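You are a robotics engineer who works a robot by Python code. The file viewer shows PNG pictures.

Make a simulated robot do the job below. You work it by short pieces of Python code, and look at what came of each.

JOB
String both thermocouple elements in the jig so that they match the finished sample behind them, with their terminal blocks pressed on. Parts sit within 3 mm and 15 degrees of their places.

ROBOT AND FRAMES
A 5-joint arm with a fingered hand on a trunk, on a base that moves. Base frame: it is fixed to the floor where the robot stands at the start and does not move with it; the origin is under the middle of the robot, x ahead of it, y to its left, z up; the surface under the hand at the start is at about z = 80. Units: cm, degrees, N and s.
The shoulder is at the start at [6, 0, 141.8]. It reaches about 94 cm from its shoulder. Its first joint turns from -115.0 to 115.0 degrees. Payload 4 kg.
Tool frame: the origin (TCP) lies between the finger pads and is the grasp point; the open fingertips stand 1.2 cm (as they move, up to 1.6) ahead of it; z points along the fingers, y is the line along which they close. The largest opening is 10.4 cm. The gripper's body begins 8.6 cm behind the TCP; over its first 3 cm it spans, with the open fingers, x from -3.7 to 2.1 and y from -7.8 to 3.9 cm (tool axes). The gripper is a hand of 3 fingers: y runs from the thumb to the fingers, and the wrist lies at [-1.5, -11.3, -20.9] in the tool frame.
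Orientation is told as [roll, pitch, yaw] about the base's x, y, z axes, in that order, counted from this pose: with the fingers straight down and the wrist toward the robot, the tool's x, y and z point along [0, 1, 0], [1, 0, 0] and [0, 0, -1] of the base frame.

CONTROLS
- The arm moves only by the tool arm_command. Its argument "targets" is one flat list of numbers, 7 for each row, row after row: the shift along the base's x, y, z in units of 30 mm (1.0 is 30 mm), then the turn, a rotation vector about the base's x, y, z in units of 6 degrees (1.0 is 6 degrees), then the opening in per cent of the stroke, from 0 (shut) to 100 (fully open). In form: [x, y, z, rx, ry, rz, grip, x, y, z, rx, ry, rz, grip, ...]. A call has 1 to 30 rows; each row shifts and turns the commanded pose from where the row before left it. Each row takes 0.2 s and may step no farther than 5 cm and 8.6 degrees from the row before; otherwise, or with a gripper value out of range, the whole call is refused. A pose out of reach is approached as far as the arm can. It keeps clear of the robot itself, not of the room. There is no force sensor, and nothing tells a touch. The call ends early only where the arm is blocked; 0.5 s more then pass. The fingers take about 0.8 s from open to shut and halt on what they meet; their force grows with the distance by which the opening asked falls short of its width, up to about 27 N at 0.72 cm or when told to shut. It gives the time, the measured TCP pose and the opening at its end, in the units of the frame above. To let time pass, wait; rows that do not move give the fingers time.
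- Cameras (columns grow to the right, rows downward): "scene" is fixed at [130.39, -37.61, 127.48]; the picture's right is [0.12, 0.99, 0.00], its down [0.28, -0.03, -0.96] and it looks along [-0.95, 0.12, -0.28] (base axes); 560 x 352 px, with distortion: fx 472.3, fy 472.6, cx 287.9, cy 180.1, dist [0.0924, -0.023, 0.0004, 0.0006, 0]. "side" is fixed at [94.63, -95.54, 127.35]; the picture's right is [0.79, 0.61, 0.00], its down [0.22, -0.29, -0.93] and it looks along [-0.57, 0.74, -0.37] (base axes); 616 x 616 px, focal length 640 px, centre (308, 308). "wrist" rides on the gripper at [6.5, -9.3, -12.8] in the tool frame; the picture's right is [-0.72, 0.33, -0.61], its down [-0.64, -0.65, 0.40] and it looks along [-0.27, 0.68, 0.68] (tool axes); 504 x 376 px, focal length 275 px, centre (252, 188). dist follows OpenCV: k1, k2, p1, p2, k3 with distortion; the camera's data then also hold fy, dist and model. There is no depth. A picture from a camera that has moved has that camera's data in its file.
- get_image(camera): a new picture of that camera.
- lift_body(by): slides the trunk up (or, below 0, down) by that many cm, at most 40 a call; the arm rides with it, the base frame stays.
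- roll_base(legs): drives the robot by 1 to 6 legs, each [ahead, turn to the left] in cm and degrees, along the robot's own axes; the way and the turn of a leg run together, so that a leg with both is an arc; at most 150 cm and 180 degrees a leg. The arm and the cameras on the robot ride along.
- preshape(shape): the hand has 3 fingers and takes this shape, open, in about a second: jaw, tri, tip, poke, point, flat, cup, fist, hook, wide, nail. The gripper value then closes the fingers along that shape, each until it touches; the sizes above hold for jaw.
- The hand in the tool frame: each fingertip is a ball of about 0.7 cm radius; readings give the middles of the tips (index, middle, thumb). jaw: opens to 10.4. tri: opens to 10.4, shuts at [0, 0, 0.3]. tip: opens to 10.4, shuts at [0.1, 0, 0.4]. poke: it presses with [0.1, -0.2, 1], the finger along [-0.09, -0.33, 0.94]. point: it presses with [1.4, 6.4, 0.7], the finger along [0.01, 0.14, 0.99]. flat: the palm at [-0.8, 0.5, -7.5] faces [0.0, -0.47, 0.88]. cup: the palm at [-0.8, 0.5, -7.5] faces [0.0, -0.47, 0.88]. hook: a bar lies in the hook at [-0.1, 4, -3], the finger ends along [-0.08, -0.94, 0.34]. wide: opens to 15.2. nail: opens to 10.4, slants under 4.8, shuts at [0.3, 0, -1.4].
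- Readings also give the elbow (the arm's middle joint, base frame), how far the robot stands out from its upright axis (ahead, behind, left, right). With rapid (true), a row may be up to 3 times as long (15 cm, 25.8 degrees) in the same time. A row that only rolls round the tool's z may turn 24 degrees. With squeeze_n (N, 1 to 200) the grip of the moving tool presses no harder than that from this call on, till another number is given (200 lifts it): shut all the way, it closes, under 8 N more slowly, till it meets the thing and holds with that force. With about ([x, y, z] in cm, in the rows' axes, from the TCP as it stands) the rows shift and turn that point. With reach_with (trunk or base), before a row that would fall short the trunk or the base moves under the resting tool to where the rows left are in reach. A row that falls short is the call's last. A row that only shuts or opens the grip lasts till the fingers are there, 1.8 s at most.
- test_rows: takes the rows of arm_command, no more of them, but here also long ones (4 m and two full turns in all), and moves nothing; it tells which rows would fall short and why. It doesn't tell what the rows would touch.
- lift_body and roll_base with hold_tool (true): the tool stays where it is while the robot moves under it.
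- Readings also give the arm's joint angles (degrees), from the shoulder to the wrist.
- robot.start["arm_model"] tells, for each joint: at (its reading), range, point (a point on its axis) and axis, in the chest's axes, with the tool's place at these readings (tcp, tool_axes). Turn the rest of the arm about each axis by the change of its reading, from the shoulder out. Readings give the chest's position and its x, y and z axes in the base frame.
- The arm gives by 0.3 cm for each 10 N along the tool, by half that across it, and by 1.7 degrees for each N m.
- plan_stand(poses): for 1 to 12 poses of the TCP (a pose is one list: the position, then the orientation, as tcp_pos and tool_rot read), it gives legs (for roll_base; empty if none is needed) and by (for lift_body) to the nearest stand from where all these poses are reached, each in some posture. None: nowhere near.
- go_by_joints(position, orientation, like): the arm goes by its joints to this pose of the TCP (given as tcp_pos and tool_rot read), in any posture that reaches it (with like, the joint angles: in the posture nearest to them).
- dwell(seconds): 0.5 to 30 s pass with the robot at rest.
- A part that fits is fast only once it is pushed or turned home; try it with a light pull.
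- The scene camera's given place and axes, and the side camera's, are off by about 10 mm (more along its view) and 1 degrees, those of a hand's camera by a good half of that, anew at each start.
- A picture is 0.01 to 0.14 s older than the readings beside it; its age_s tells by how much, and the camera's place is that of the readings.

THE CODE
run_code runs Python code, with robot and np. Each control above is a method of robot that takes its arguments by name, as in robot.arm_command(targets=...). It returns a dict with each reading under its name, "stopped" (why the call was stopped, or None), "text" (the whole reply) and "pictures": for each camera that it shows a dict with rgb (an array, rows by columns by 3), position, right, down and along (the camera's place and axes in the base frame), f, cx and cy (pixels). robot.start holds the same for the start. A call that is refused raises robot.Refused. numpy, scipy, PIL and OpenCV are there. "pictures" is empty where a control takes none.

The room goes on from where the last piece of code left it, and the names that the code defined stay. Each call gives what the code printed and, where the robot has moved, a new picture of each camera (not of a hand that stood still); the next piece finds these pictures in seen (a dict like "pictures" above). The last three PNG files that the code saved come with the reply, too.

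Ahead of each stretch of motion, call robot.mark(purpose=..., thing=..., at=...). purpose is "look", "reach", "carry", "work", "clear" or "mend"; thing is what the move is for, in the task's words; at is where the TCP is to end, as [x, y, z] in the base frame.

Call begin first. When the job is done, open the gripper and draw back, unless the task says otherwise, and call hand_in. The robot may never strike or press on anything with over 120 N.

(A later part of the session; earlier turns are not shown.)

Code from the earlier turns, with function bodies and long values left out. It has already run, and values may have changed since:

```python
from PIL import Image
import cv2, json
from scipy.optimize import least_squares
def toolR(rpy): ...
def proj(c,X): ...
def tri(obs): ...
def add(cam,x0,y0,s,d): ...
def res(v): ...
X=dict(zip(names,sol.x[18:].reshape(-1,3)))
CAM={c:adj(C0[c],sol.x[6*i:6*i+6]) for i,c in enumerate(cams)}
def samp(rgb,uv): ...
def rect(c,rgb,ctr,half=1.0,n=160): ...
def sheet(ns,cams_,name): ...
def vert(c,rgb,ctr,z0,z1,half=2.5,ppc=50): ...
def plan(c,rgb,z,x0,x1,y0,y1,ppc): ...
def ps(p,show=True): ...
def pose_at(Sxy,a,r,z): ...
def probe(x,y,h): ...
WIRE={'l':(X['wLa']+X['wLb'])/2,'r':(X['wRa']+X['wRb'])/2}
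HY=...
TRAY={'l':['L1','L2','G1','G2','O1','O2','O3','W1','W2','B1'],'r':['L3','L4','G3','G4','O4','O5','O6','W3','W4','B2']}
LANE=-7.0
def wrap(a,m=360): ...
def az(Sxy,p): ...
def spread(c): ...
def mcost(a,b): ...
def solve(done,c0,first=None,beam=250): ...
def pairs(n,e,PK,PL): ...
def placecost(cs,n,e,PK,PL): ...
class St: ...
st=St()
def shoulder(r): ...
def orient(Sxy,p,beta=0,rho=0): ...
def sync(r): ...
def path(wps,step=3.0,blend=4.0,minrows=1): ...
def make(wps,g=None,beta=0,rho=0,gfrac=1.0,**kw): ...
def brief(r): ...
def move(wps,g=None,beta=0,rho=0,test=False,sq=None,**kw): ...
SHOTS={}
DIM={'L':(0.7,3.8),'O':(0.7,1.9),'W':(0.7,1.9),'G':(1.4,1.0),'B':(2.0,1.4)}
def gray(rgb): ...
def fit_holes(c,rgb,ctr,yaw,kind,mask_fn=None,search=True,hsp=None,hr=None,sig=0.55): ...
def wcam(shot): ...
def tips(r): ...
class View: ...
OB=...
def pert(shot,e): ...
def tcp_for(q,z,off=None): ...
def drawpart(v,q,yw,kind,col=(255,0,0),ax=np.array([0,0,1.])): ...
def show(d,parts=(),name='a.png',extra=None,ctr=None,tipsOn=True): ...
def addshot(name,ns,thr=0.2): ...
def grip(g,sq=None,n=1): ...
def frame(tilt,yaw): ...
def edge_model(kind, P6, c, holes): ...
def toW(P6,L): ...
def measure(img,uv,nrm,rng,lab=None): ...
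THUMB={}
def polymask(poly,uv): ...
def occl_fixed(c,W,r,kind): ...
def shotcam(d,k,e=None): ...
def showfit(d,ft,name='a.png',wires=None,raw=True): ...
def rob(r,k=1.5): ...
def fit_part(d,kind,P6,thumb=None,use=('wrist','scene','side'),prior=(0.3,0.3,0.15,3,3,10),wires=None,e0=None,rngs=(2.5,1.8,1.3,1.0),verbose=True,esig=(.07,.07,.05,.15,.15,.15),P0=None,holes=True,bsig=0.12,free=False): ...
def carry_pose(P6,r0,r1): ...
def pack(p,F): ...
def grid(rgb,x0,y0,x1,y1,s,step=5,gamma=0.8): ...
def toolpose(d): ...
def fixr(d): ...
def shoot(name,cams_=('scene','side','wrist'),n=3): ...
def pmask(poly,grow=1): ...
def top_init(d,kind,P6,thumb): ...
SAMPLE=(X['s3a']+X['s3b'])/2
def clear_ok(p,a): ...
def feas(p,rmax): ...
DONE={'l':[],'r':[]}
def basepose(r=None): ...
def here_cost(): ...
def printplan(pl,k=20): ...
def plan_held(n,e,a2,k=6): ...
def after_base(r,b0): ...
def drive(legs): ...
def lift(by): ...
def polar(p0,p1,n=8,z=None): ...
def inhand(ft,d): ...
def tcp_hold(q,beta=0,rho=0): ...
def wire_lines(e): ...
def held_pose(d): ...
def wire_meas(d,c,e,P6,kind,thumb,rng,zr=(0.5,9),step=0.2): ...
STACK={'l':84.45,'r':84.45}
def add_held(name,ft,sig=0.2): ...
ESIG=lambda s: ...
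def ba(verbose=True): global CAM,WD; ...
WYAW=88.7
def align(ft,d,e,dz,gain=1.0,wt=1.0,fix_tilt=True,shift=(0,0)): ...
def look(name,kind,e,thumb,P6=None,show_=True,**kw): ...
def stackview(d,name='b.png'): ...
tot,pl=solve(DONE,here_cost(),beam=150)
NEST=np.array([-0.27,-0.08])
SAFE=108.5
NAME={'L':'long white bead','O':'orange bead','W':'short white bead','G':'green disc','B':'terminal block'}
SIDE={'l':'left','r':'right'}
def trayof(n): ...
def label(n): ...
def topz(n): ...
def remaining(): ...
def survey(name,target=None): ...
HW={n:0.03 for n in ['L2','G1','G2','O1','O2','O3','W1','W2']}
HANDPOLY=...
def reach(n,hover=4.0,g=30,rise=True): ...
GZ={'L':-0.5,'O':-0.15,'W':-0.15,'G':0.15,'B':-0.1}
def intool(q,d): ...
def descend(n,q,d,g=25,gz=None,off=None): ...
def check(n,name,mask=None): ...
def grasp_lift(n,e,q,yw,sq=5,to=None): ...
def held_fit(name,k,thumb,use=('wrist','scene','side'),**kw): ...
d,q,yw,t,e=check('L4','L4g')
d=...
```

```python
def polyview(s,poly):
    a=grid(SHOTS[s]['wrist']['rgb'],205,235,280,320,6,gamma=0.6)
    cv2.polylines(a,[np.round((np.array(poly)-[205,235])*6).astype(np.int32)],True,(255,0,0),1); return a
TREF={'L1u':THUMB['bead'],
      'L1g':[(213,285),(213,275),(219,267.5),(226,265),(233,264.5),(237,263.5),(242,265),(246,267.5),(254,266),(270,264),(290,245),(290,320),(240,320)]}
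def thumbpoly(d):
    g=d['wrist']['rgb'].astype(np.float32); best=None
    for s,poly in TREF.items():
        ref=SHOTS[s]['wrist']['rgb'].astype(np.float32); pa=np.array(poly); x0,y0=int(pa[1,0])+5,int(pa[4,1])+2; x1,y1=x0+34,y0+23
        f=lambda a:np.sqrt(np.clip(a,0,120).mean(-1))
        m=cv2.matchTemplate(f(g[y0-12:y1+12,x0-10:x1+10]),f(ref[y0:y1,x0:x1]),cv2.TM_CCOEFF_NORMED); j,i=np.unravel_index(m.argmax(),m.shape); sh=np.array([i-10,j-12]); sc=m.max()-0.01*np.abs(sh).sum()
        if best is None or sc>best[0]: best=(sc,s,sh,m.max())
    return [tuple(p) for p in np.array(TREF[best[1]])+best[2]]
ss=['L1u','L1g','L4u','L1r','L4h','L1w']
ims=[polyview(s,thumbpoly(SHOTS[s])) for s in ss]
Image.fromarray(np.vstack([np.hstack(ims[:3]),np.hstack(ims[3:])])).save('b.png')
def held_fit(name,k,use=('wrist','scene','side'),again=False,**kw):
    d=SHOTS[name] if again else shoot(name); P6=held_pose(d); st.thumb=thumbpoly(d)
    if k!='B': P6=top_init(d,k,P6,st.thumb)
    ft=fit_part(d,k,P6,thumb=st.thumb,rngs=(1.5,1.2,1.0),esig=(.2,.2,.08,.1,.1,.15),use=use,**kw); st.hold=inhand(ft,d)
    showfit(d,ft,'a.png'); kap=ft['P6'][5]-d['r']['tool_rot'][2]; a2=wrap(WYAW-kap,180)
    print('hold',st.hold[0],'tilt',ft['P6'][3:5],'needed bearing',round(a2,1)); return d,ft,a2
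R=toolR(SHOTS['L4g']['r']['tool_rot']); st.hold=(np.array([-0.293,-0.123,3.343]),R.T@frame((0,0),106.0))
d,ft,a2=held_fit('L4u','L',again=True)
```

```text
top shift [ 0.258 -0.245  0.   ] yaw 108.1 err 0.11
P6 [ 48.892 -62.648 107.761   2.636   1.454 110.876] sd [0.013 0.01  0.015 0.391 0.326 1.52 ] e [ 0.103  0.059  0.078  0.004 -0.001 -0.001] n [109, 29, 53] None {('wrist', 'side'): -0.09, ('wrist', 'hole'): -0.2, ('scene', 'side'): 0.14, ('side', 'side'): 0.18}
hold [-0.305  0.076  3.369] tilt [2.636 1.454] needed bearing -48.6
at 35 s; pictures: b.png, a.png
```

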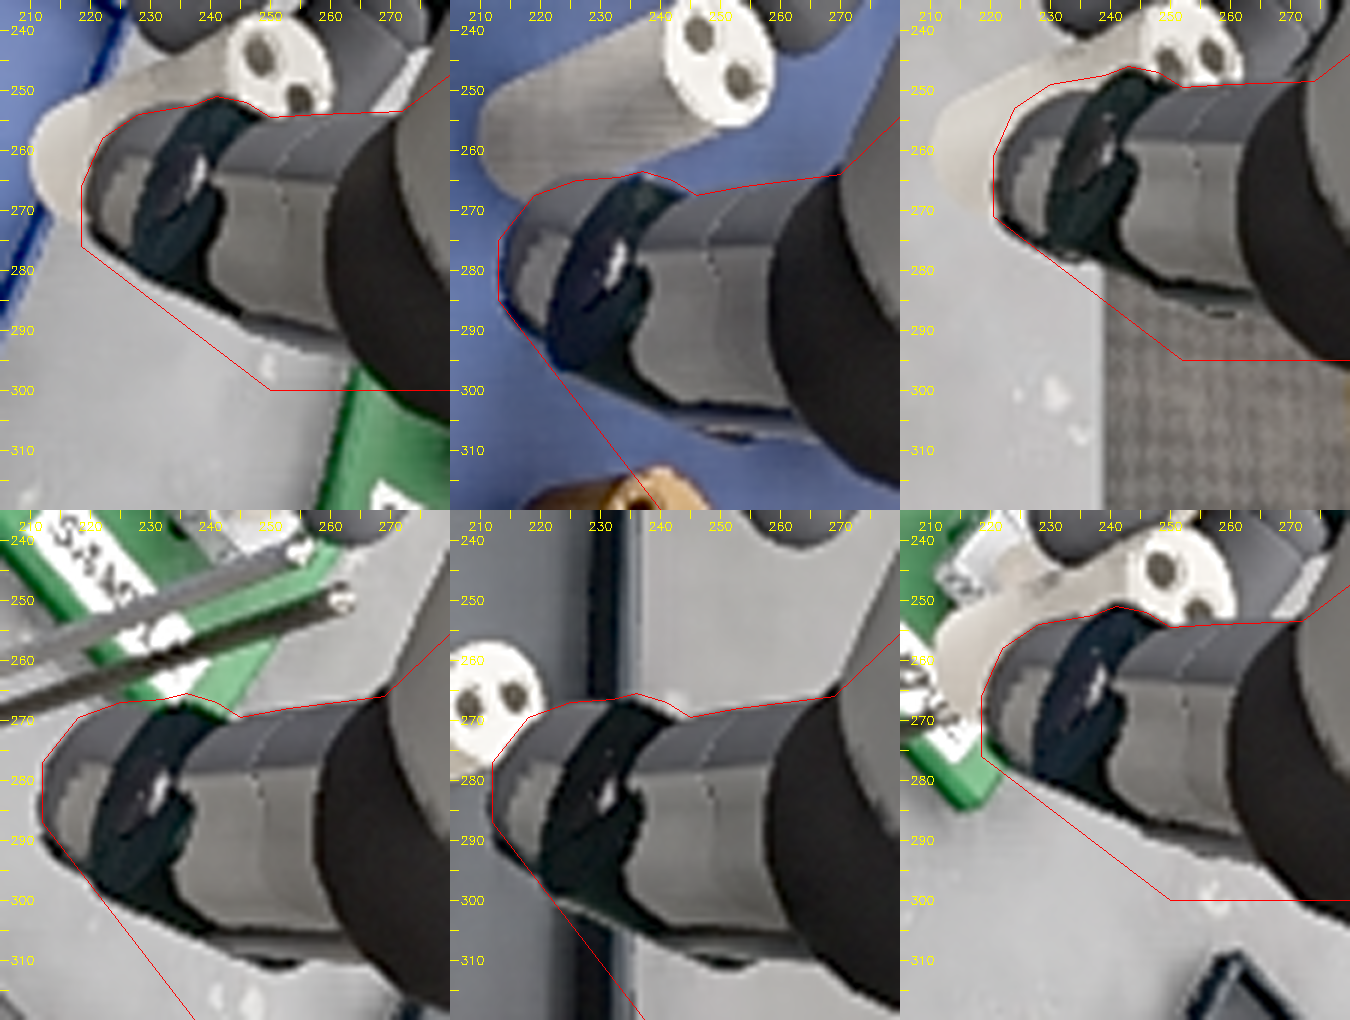

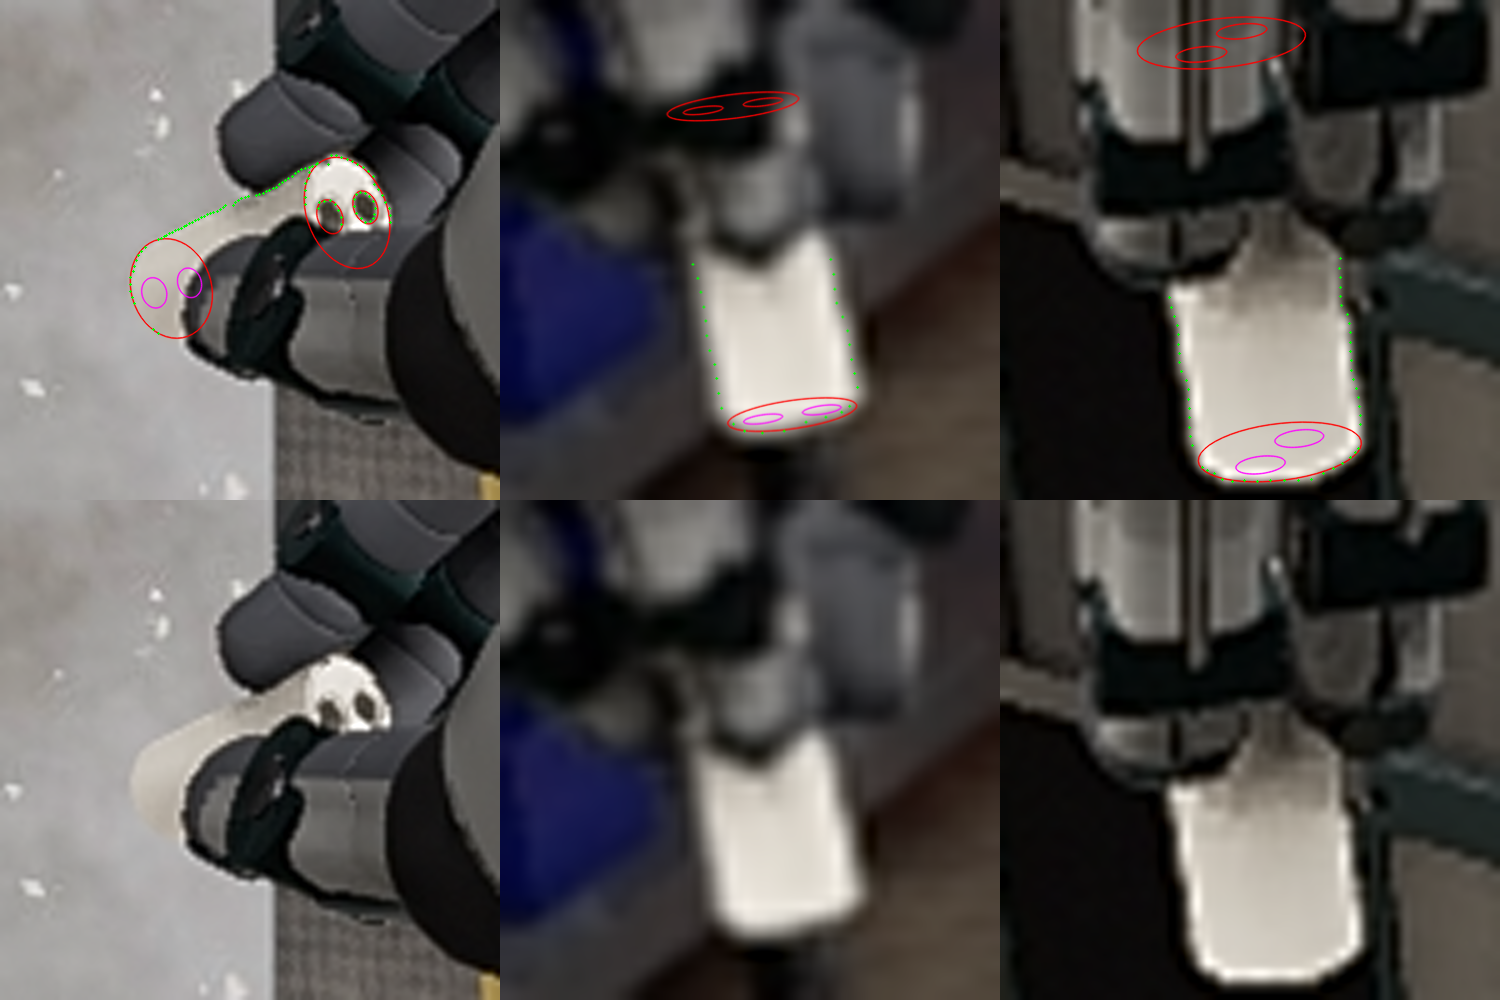

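```python
def upright():
    f=lambda u:pack(np.zeros(3),orient(np.zeros(2),np.array([60,1.5,0]),*u)@st.hold[1])
    v=least_squares(lambda u:np.r_[f(u)[3:5],np.array(u)/5],[0.,0.]).x
    return v,wrap(WYAW-f(v)[5],180)
def fwd(b,legs):
    b=np.array(b,float)
    for a,t in legs:
        tr=np.radians(t); ch=a*(np.sinc(tr/2/np.pi)); h=np.radians(b[2])+tr/2; b=b+[ch*np.cos(h),ch*np.sin(h),t]
    return b
def Sof(b): return b[:2]+6*np.array([np.cos(np.radians(b[2])),np.sin(np.radians(b[2]))])
def legs_to(p,alpha,hf,hl=None,lane=None):
    """legs that end at heading hf with bearing alpha on point p; hl: heading driven along the lane"""
    b=basepose(); lane=LANE if lane is None else lane
    if hl is None: hl=min((90,-90),key=lambda h:abs(b[2]-h)+abs(hf-h))
    pre=abs(b[2]-hl)>5; post=abs(hf-hl)>5
    def mk(v):
        L=[]
        if pre: L.append([0,hl-b[2]+v[1]]); L.append([v[0],0])
        else: L.append([v[0],v[1]])
        if post: L.append([0,hf-fwd(b,L)[2]])
        return L
    def f(v):
        e=fwd(b,mk(v)); hd=(v[1] if pre else b[2]+v[1]-hl)
        return [(az(Sof(e),p)[0]-alpha)*10,(e[0]-lane)/1.0,hd/(4 if post else 1.5)]
    y=p[1]-(p[0]-lane)*np.tan(np.radians(alpha)); v=least_squares(f,[(y-b[1])*np.sign(hl),0]).x
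    L=[[round(float(a),1),round(float(t),1)] for a,t in mk(v)]; e=fwd(b,L); a_,r_=az(Sof(e),p)
    print('legs',L,'end',e,'bearing',round(a_,1),'r',round(r_,1),'j1',round(e[2]-a_,1)); return L
def to_wires(e,v,dz=1.0):
    st.expect=None; q=WIRE[e]+[0,0,dz]; p=tcp_hold(q,*v); zz=max(st.p[2]-0.5,p[2]+1.0)
    r=move(polar(st.p,np.r_[p[:2],zz],n=max(1,int(np.linalg.norm(p[:2]-st.p[:2])/12)))+[p],beta=v[0],rho=v[1],step=4.0,blend=2.0)
    print('bearing',az(st.S,p)); return r
def look1(name,k,e,**kw):
    d=shoot(name); st.thumb=thumbpoly(d); P6=held_pose(d)
    ft=fit_part(d,k,P6,thumb=st.thumb,rngs=(2.2,1.5),esig=(.25,.25,.1,.1,.1,.15),verbose=False,**kw)
    ft=fit_part(d,k,ft['P6'],thumb=st.thumb,rngs=(1.5,1.2,1.0),e0=ft['e'],esig=(.25,.25,.1,.1,.1,.15),wires=e,**kw)
    print('offset',ft['P6'][:3]-WIRE[e],'tilt',ft['P6'][3:5],'yaw err',round(wrap(ft['P6'][5]-WYAW,180),1),'hold',inhand(ft,d)[0],'was',st.hold[0])
    showfit(d,ft,'a.png',wires=e); return d,ft
v,a2=upright(); print(v,a2)
a2+=1.0
out=plan_held('L4','r',a2)
L=legs_to(WIRE['r'],a2,-90)
```

```text
[ 2.431 -2.552] -50.80105433916653
[(np.float64(127.2), 24.0, -90.0), (np.float64(130.4), 23.0, -80.0), (np.float64(130.5), 21.0, -70.0), (np.float64(130.8), 20.0, -60.0), (np.float64(131.1), 17.0, -45.0), (np.float64(131.6), 15.0, -30.0), (np.float64(132.8), 11.0, 0.0), (np.float64(134.0), 9.0, 30.0), (np.float64(134.5), 9.0, 45.0)]
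G1 l [24.0, -90.0, -25.0] [-28.0, -90.0, 8.0]
O1 l [20.0, -90.0, -20.0] [-24.0, -90.0, 3.0]
G4 r [-24.0, -90.0, -39.0] [-83.0, -45.0, 47.0]
O5 r [-83.0, -45.0, 41.0] [-83.0, -45.0, 47.0]
W4 r [-83.0, -45.0, 30.0] [-9.0, -90.0, -25.0]
W2 l [4.0, -90.0, -7.0] [-27.0, -90.0, 7.0]
legs [[-54.8, 0.8]] end [ -7.01   25.129 -89.945] bearing -49.8 r 74.2 j1 -40.1
at 35 s; pictures: none, as the robot has not moved
```

```python
r=drive(L); r=to_wires('r',v); d,ft=look1('L4w','L','r')
```

```text
t 38.5 tcp [49.73, -6.55, 110.95] cmd [ 49.716  -6.643 110.953] rot [0.0, 0.0, -25.7] gap 0.42 base [-7.21, 25.33, -90.1] chest [-7.09, 25.31, 141.92] J [-64.0, 51.8, 0.0, 95.8, 0.0, -4.6, -0.2] 
base [ -7.09   25.31  -89.954] [0.0003, -0.0008, 1.0]
t 41.6 tcp [42.29, -35.87, 109.05] cmd [ 42.154 -36.143 109.033] rot [-1.7, -2.2, -47.3] gap 0.43 base [-7.21, 25.32, -90.1] chest [-7.1, 25.61, 141.85] J [-40.6, 69.1, 0.0, 62.6, 0.0, 9.0, -2.6] 
bearing (np.float64(-49.55583121717381), np.float64(74.15853345949058))
P6 [ 42.065 -36.216 105.936  -0.894   1.045  89.928] sd [0.012 0.014 0.02  0.454 0.191 1.528] e [ 0.228  0.     0.06   0.007 -0.103  0.084] n [115, 27, 37] 48 {('wrist', 'hole'): -0.18, ('side', 'side'): 0.11}
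offset [0.059 0.357 1.256] tilt [-0.894  1.045] yaw err 1.2 hold [-0.333 -0.008  3.231] was [-0.305  0.076  3.369]
at 42 s; pictures: scene, wrist, side, a.png
```

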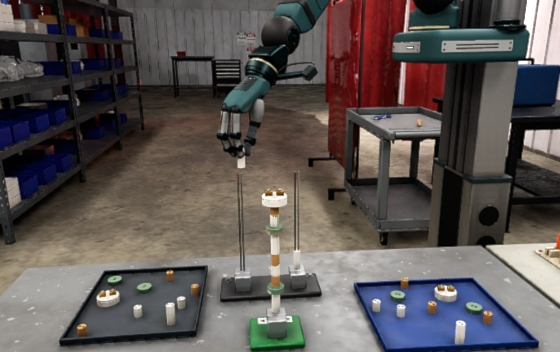

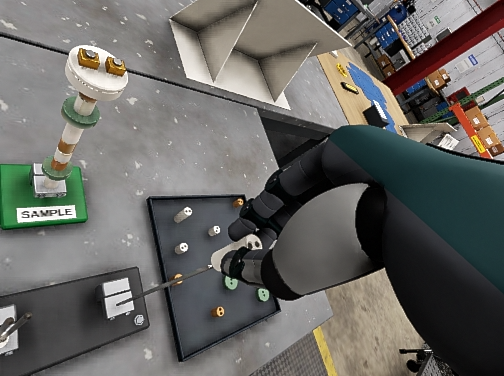

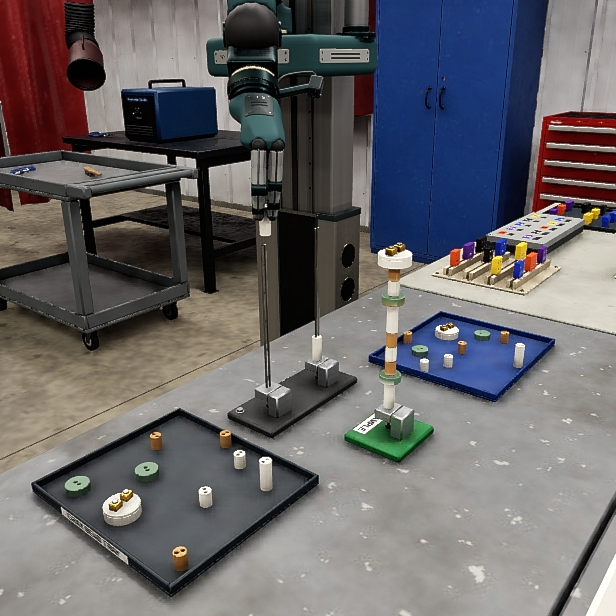

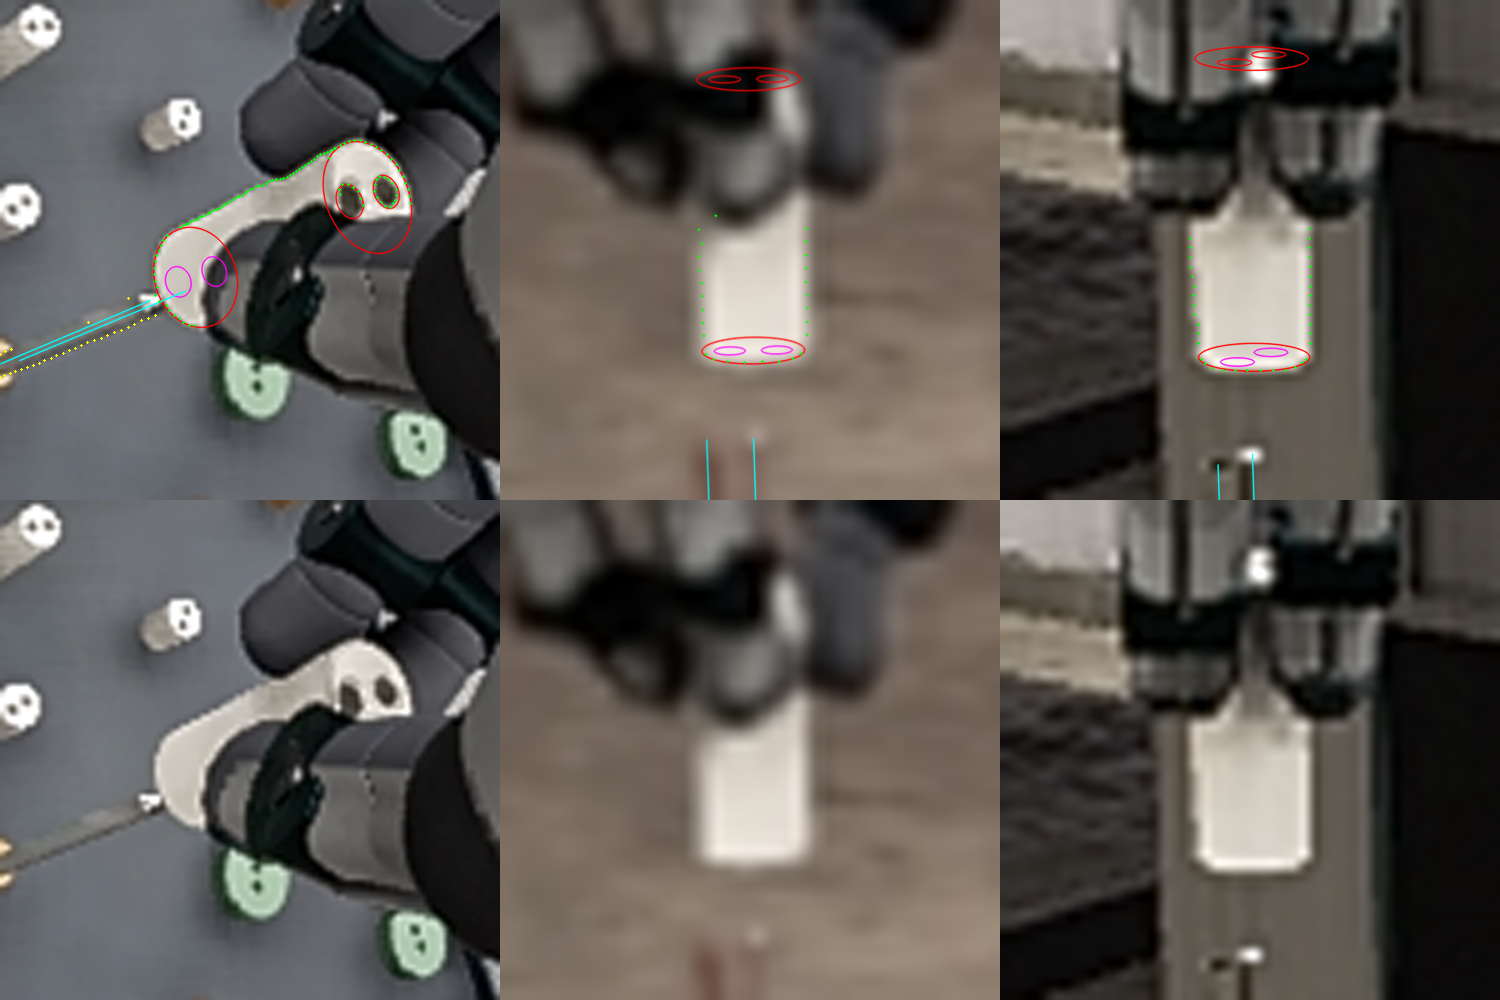

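```python
o=survey('L4w')
def fine(n,e,ft,d,dz=0.3,tag='w2',**kw):
    p,v=align(ft,d,e,dz,**kw); move([p],beta=v[0],rho=v[1],step=0.6)
    return look(n+tag,n[0],e,st.thumb)
d,ft=fine('L4','r',ft,d)
```

```text
{}
cmd [ 42.057 -36.545 108.085] beta,rho [ 2.449 -0.836] expect [ 42.006 -36.573 104.981  -0.183   0.219  88.262]
t 42.4 tcp [42.05, -36.23, 108.16] cmd [ 42.057 -36.545 108.085] rot [-0.8, -2.5, -48.6] gap 0.43 base [-7.21, 25.32, -90.1] chest [-7.09, 25.59, 141.85] J [-40.3, 70.6, 0.0, 61.4, 0.0, 8.5, -1.3] 
P6 [ 42.034 -36.575 104.901  -0.367   0.274  87.647] sd [0.011 0.013 0.021 0.44  0.192 1.593] e [ 0.001 -0.021 -0.014 -0.004 -0.065  0.066] n [116, 27, 39] 45 {('wrist', 'hole'): -0.14}
offset [ 0.029 -0.003  0.221] tilt [-0.367  0.274] yaw err -1.1 hold [-0.364  0.047  3.307] was [-0.333 -0.008  3.231]
at 42 s; pictures: scene, wrist, side, a.png
```

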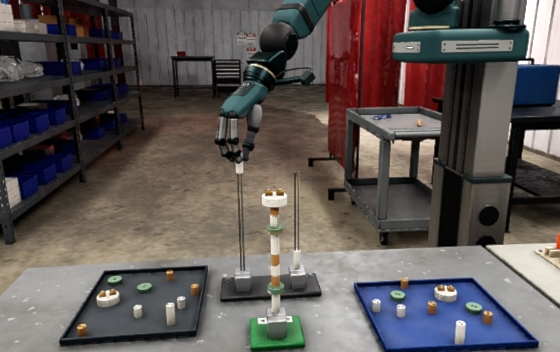

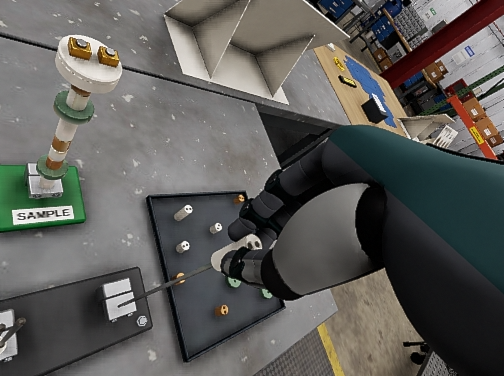

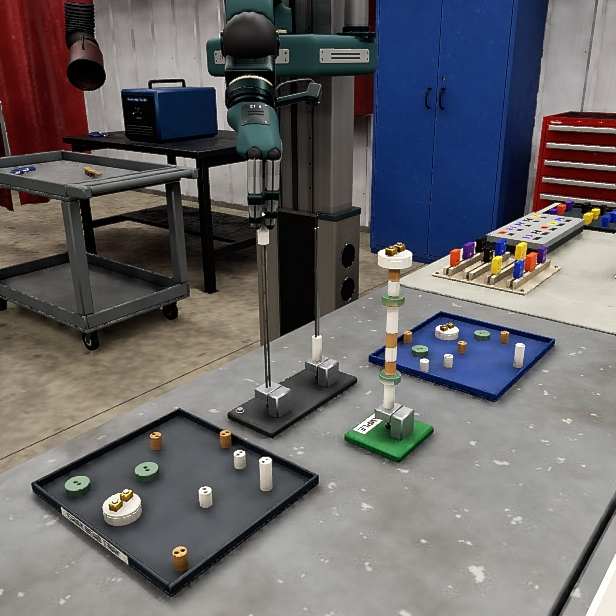

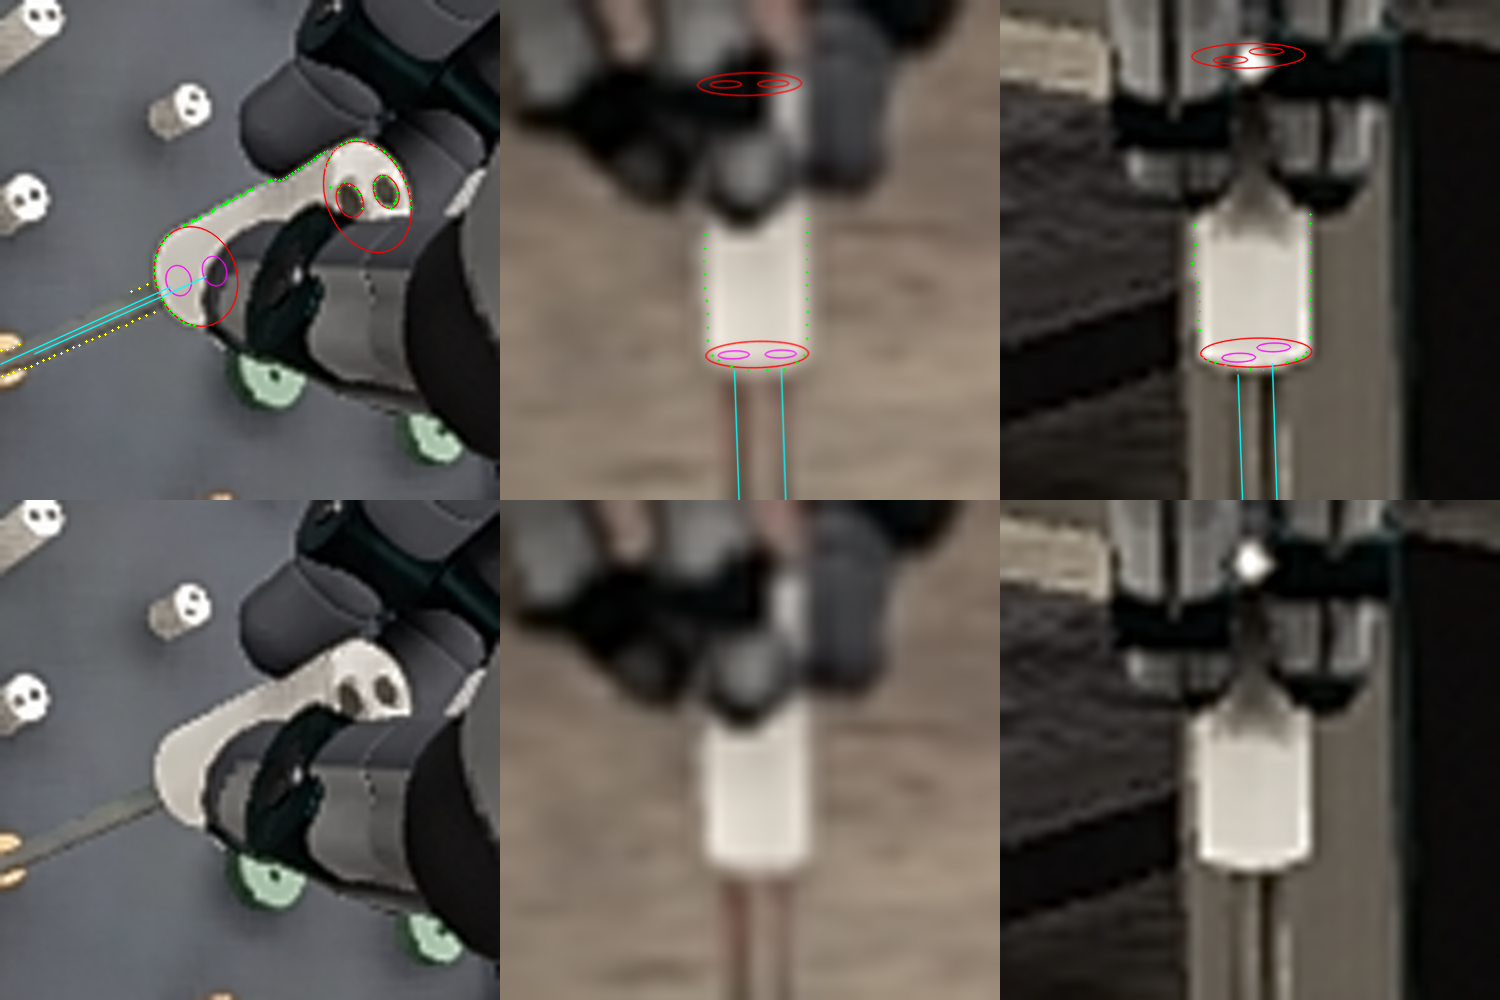

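```python
def enter(n,e,ft,d,depth=0.5):
    k=n[0]; robot.mark(purpose='work',thing='thread '+NAME[k]+' on the '+SIDE[e]+' wires',at=[float(WIRE[e][0]),float(WIRE[e][1]),float(WIRE[e][2]-1)])
    h0=inhand(ft,d)[0]; gap=ft['P6'][2]-WIRE[e][2]; z0=ft['P6'][2]
    p,v=align(ft,d,e,min(0.17,gap),fix_tilt=False); dz=depth+min(0.17,gap)
    move([p,p-[0,0,dz]],beta=v[0],rho=v[1],step=0.25,blend=0.05); st.expect[2]-=dz
    d2,f2=look(n+'w3',k,e,st.thumb); h1=inhand(f2,d2)[0]
    ok=f2['P6'][2]-WIRE[e][2]<-depth+0.17 and abs(h1[2]-h0[2])<0.17 and np.abs(f2['P6'][3:5]).max()<3.5 and np.abs(f2['P6'][:2]-WIRE[e][:2]).max()<0.14
    print('ENTERED' if ok else 'NOT SURE'); return ok,d2,f2
def slide_release(n,e,ft,g=30,extra=0.4):
    k=n[0]; dz=ft['P6'][2]-max(WIRE[e][2]-DIM[k][1]-extra,STACK[e]+0.3); dxy=np.clip((WIRE[e][:2]-ft['P6'][:2])*0.6,-0.05,0.05)
    move([st.p+np.r_[dxy,-dz]],beta=st.beta,rho=st.rho,step=0.8)
    robot.mark(purpose='clear',thing=NAME[k]+' on the '+SIDE[e]+' element',at=[float(st.p[0]),float(st.p[1]),SAFE])
    grip(g); DONE[e].append(n); STACK[e]+=DIM[k][1]; st.held=None
    d=shoot(n+'r'); stackview(d); print(STACK); return d
def replan(k=5):
    tot,pl=solve(DONE,here_cost(),beam=150); print(round(tot,1)); printplan(pl,k); return pl
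ok,d,ft=enter('L4','r',ft,d)
if ok: d=slide_release('L4','r',ft); pl=replan()
```

```text
cmd [ 42.029 -36.542 108.035] beta,rho [ 2.449 -0.836] expect [ 42.006 -36.573 104.851  -0.367   0.274  87.631]
t 43.8 tcp [42.02, -36.18, 107.47] cmd [ 42.029 -36.542 107.365] rot [-0.8, -2.5, -48.7] gap 0.43 base [-7.21, 25.32, -90.1] chest [-7.09, 25.59, 141.85] J [-40.3, 71.7, 0.0, 60.6, 0.0, 8.2, -1.3] 
P6 [ 42.042 -36.601 104.151  -0.662   0.329  88.747] sd [0.011 0.014 0.021 0.44  0.191 1.592] e [ 0.115  0.005  0.037 -0.003 -0.06   0.059] n [118, 26, 37] 45 {('wrist', 'hole'): -0.16}
offset [ 0.037 -0.028 -0.53 ] tilt [-0.662  0.329] yaw err 0.0 hold [-0.344 -0.001  3.225] was [-0.364  0.047  3.307]
ENTERED
t 45.6 tcp [42.05, -36.07, 103.81] cmd [ 42.007 -36.525 103.695] rot [-0.8, -2.5, -48.7] gap 0.42 base [-7.21, 25.32, -90.1] chest [-7.09, 25.59, 141.85] J [-40.3, 76.6, 0.0, 57.1, 0.0, 6.8, -1.3] 
t 46.8 tcp [42.05, -36.07, 103.83] cmd [ 42.007 -36.525 103.695] rot [-0.8, -2.5, -48.7] gap 3.3 base [-7.21, 25.32, -90.1] chest [-7.09, 25.59, 141.85] J [-40.3, 76.6, 0.0, 57.1, 0.0, 6.8, -1.3] 
[[0.54, 2.31, 0.46], [-1.02, 2.33, 0.27], [-0.03, -2.43, 0.31]]
{'l': 88.25, 'r': 88.25}
121.6
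G1 l [26.0, -90.0, -27.0] [-26.0, -90.0, 6.0]
O1 l [20.0, -90.0, -20.0] [-24.0, -90.0, 3.0]
G4 r [-24.0, -90.0, -39.0] [-83.0, -45.0, 47.0]
O5 r [-83.0, -45.0, 41.0] [-83.0, -45.0, 47.0]
W4 r [-83.0, -45.0, 30.0] [-9.0, -90.0, -25.0]
at 47 s; pictures: scene, wrist, side, a.png, b.png
```

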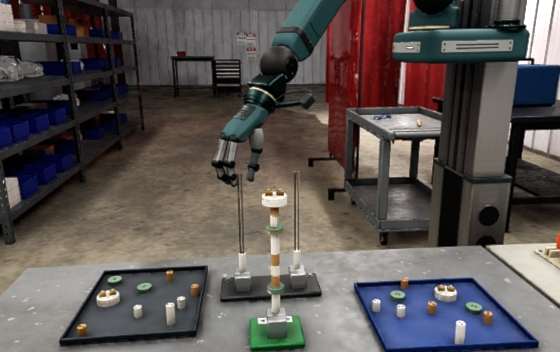

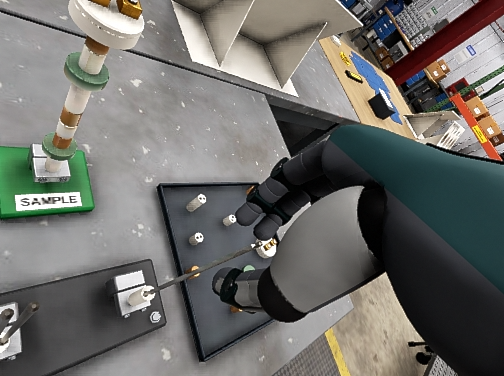

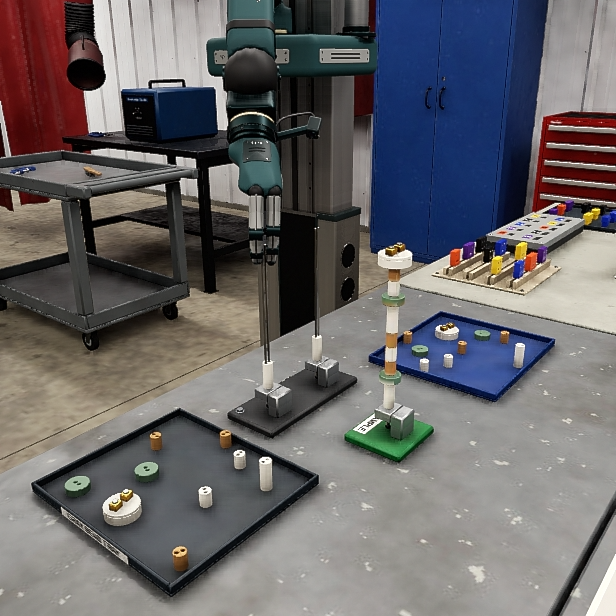

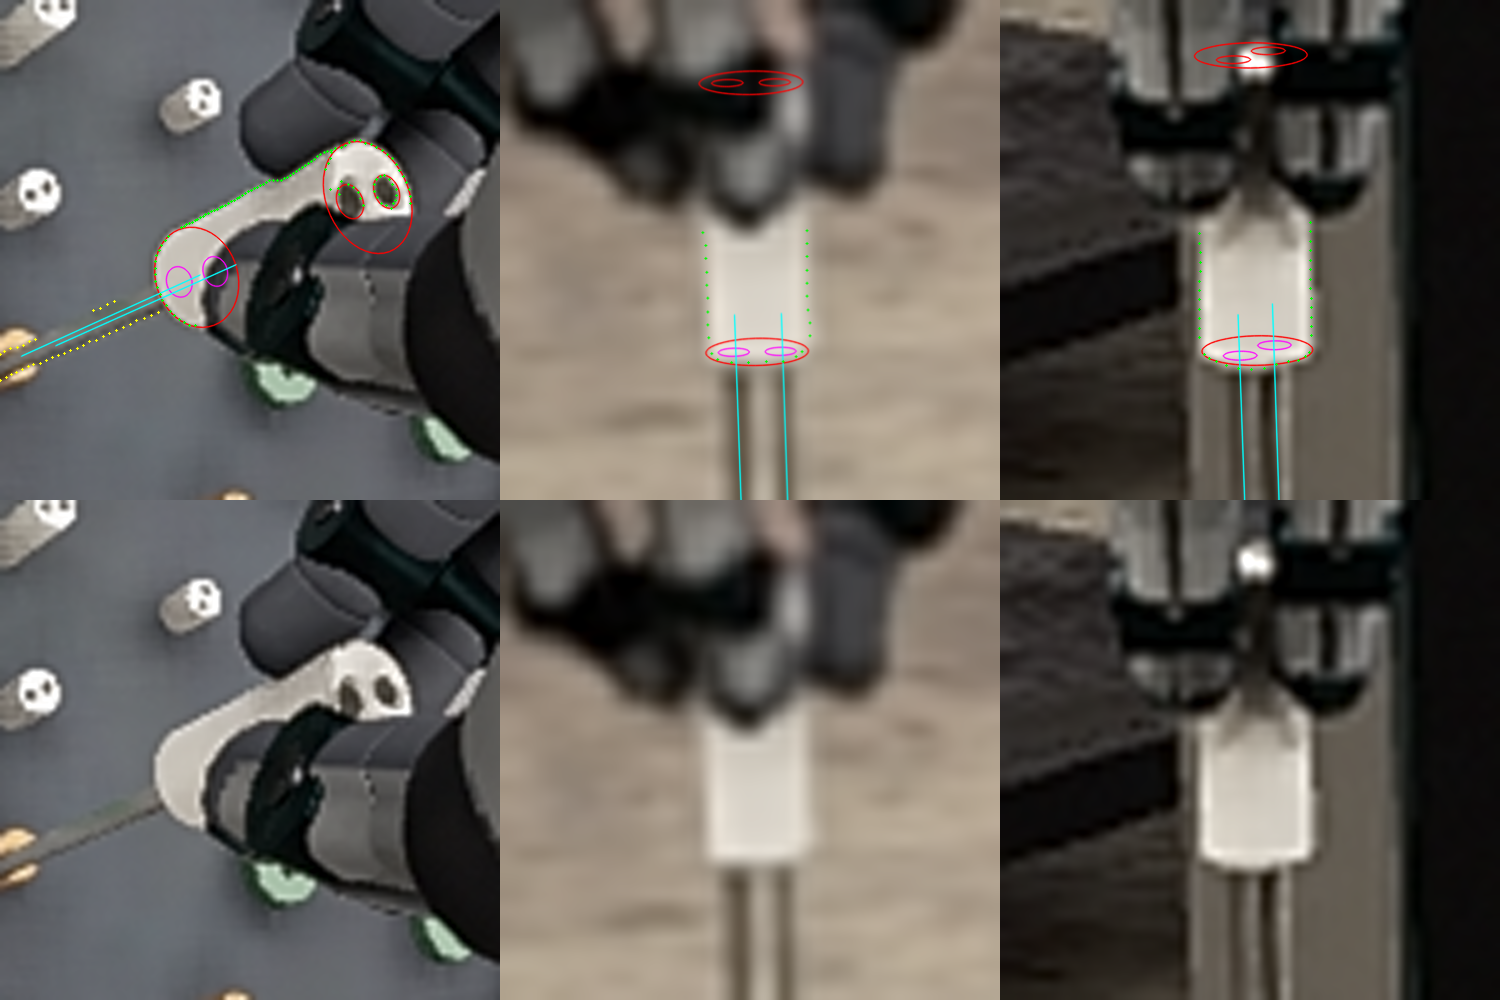

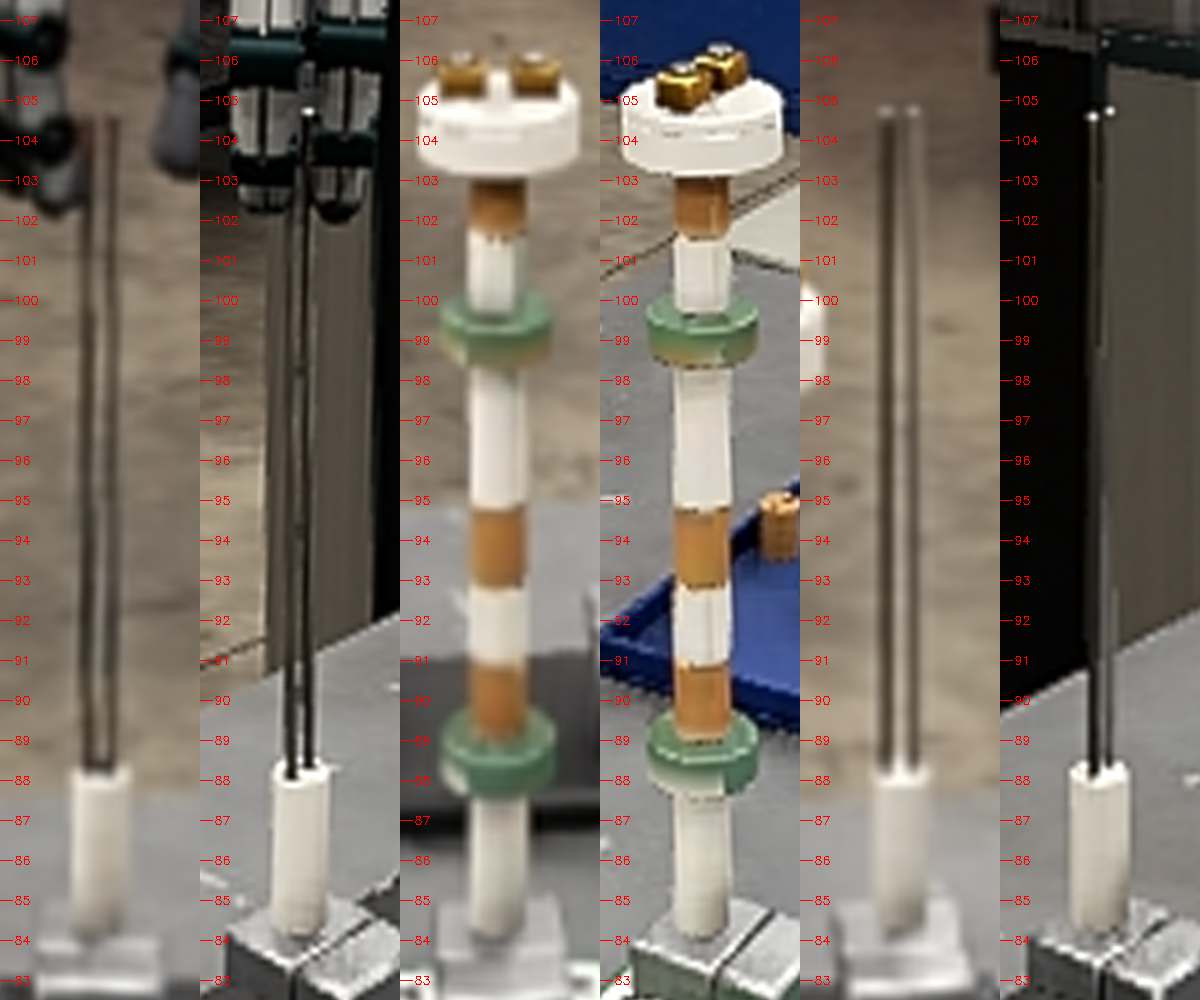

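```python
def spheres(pct):
    t=0.72+0.052*pct; out=[]
    def chain(a,ra,b,rb,n=4):
        for s in np.linspace(0,1,n): out.append(np.r_[np.array(a)*(1-s)+np.array(b)*s,ra*(1-s)+rb*s])
    chain((0,-t,0.3),.72,(0,-t-.88,-1.55),.9); chain((0,-t-.88,-1.55),.9,(0,-t-1,-4.5),1.0)
    for x0,x1,x2 in ((.57,.65,.9),(-1.08,-1.1,-1.3)):
        chain((x0,t,.38),.72,(x1,t+1.48,-.5),.85); chain((x1,t+1.48,-.5),.85,(x2,t+2.7,-3.2),.95)
    return np.array(out)
def clearance(n,alpha,pct,gz=None,gone=(),off=None):
    gz=GZ[n[0]] if gz is None else gz; off=NEST if off is None else off; R=toolR([0,0,alpha]); p=np.r_[X[n][:2],topz(n)+gz]-R[:,0]*off[0]-R[:,1]*off[1]; res_={}
    for pc in (pct,{'G':24,'B':36}.get(n[0],8)):
        sp=spheres(pc); Cw=p+sp[:,:3]@R.T; rr=sp[:,3]
        for m in remaining():
            if m==n or m in gone: continue
            dh=np.linalg.norm(Cw[:,:2]-X[m][:2],axis=1)-DIM[m[0]][0]; dz=Cw[:,2]-topz(m)
            res_[m]=min(res_.get(m,9),(np.hypot(np.maximum(dh,0),np.maximum(dz,0))-rr).min())
        cs=[X['t'+c_] for c_ in ('ABCD' if trayof(n)=='l' else 'EFGH')]; ctr=np.mean(cs,0)
        for i in range(4):
            a,b=cs[i],cs[(i+1)%4]; nn=np.array([b[1]-a[1],a[0]-b[0]]); nn/=np.linalg.norm(nn); nn*=np.sign((ctr-a)[:2]@nn)
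            s=(Cw[:,:2]-a[:2])@nn; dh=np.maximum(np.abs(s-0.15)-0.2,0); dz=np.maximum(Cw[:,2]-a[2],0)
            res_['rim']=min(res_.get('rim',9),(np.hypot(dh,dz)-rr).min())
    return {k:round(float(v),2) for k,v in sorted(res_.items(),key=lambda kv:kv[1])[:3]}
GZ['G']=0.12; PCT={'L':25,'O':23,'W':23,'G':35,'B':48}
gone=[]
for n,e,a,b in pl:
    print(n,a[2],clearance(n,a[2],PCT[n[0]],gone=gone)); gone.append(n)
print([X['t'+c_] for c_ in 'ABCDEFGH'])
r=reach('G1',hover=5.5,g=38); d=shoot('G1h'); o=survey('G1h','G1')
show(d,[(X['G1'],HY['G1'],'G')],ctr=X['G1']+[0,0,2])
```

```text
G1 -27 {'W2': 0.07, 'O1': 0.22, 'W1': 1.06}
O1 -20 {'rim': -0.15, 'B1': 4.05, 'O2': 4.27}
G4 -39 {'rim': -0.36, 'B2': 1.6, 'G3': 5.39}
O5 41 {'rim': -0.24, 'W3': 2.35, 'O4': 4.67}
W4 30 {'L3': 1.52, 'rim': 2.86, 'B2': 4.04}
W2 -7 {'W1': 2.95, 'rim': 3.71, 'O2': 4.14}
O6 -28 {'rim': -0.23, 'B2': 6.16, 'L2': 9.0}
O3 15 {'G2': 0.04, 'rim': 1.91, 'B1': 4.58}
L2 -28 {'rim': 1.3, 'O2': 6.41, 'G2': 7.52}
L3 25 {'rim': 1.72, 'W3': 2.67, 'G2': 9.0}
G3 24 {'B2': 3.53, 'O4': 4.0, 'rim': 4.08}
G2 -10 {'B1': 1.66, 'rim': 3.36, 'O2': 5.61}
W3 17 {'rim': 0.98, 'O4': 7.64, 'O2': 9.0}
W1 0 {'rim': 0.19, 'O2': 7.45, 'B1': 9.0}
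O4 33 {'rim': 1.53, 'O2': 9.0, 'B1': 9.0}
O2 -24 {'B1': 2.23, 'rim': 6.22, 'B2': 9.0}
B2 4 {'rim': 2.45, 'B1': 9.0}
B1 29 {'rim': 1.41}
[array([ 44.069, -13.826,  81.233]), array([44.459, 10.908, 81.232]), array([66.28 , 10.488, 81.235]), array([ 65.931, -14.445,  81.229]), array([ 31.463, -66.037,  81.231]), array([ 32.128, -44.222,  81.231]), array([ 56.879, -44.997,  81.231]), array([ 56.233, -66.866,  81.23 ])]
t 50.7 tcp [49.8, -6.29, 86.84] cmd [49.739 -6.589 86.839] rot [-0.2, -0.1, -25.4] gap 3.99 base [-7.21, 25.32, -90.1] chest [-7.08, 25.6, 141.85] J [-64.2, 88.3, 0.0, 69.2, 0.0, -14.6, -0.4] 
{'L2': ([0.11, -0.15], 14.2, 0.13), 'G1': ([0.05, -0.19], 55.9, 0.07), 'G2': ([0.04, -0.15], 38.5, 0.09), 'O1': ([0.03, -0.18], 66.3, 0.06), 'O2': ([0.07, -0.18], 25.7, 0.06), 'O3': ([0.06, -0.15], 160.0, 0.08), 'W2': ([0.05, -0.19], 75.6, 0.07)}
at 51 s; pictures: scene, wrist, side, a.png
```

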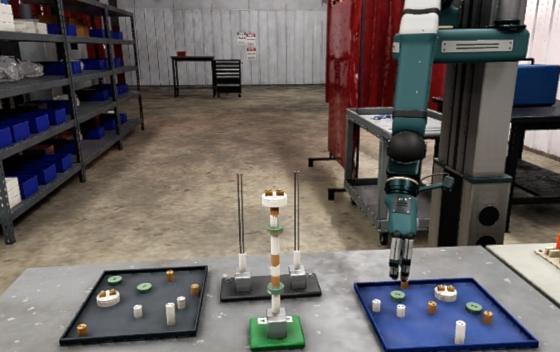

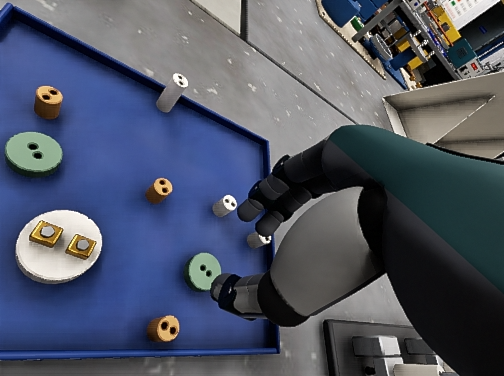

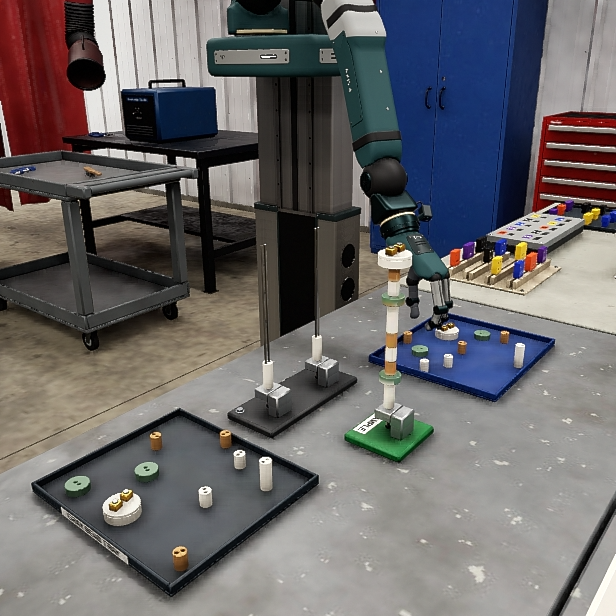

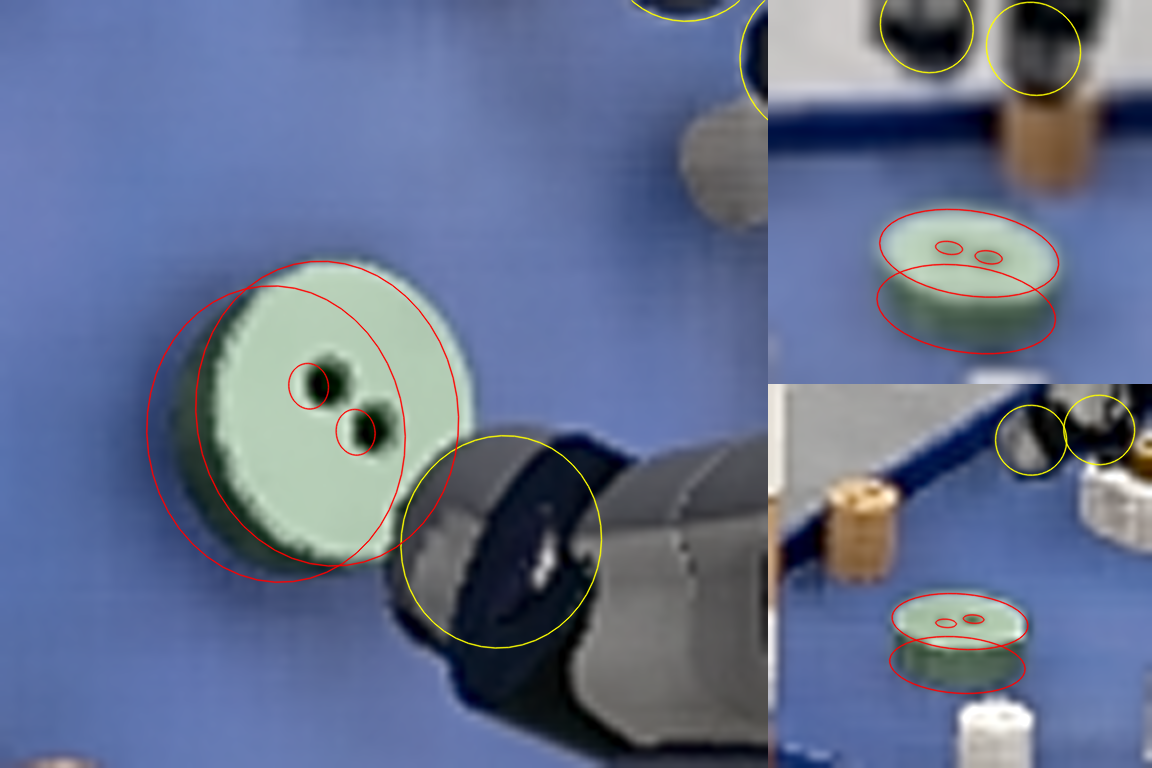

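```python
off=np.array([-0.27,0.05]); print(clearance('G1',-25.4,33,off=off))
q=o['G1'][0]
r=descend('G1',q,d,g=33,off=off)
d=shoot('G1g'); msk=pmask(thumbpoly(d)); q0=q.copy()
q,yw,e=fit_holes(wcam(d),d['wrist']['rgb'],q0,HY['G1'],'G',mask_fn=msk); print(intool(q,d),yw,e,r['fingertips'])
show(d,[(q,yw,'G')],ctr=q+[0,0,1])
```

```text
{'O1': 0.22, 'W2': 0.27, 'W1': 1.25}
t 53.1 tcp [49.73, -6.65, 81.57] cmd [49.498 -6.896 81.446] rot [-0.2, -0.3, -25.8] gap 3.6 base [-7.21, 25.32, -90.1] chest [-7.1, 25.61, 141.85] J [-63.8, 98.1, 0.0, 57.7, 0.0, -13.1, -0.3] 
[-0.221 -0.033  0.191] 57.89835733012672 0.08733779602401347 [[0.53, 2.53, 0.43], [-1.13, 2.41, 0.28], [0.04, -2.42, 0.28]]
at 53 s; pictures: scene, wrist, side, a.png
```

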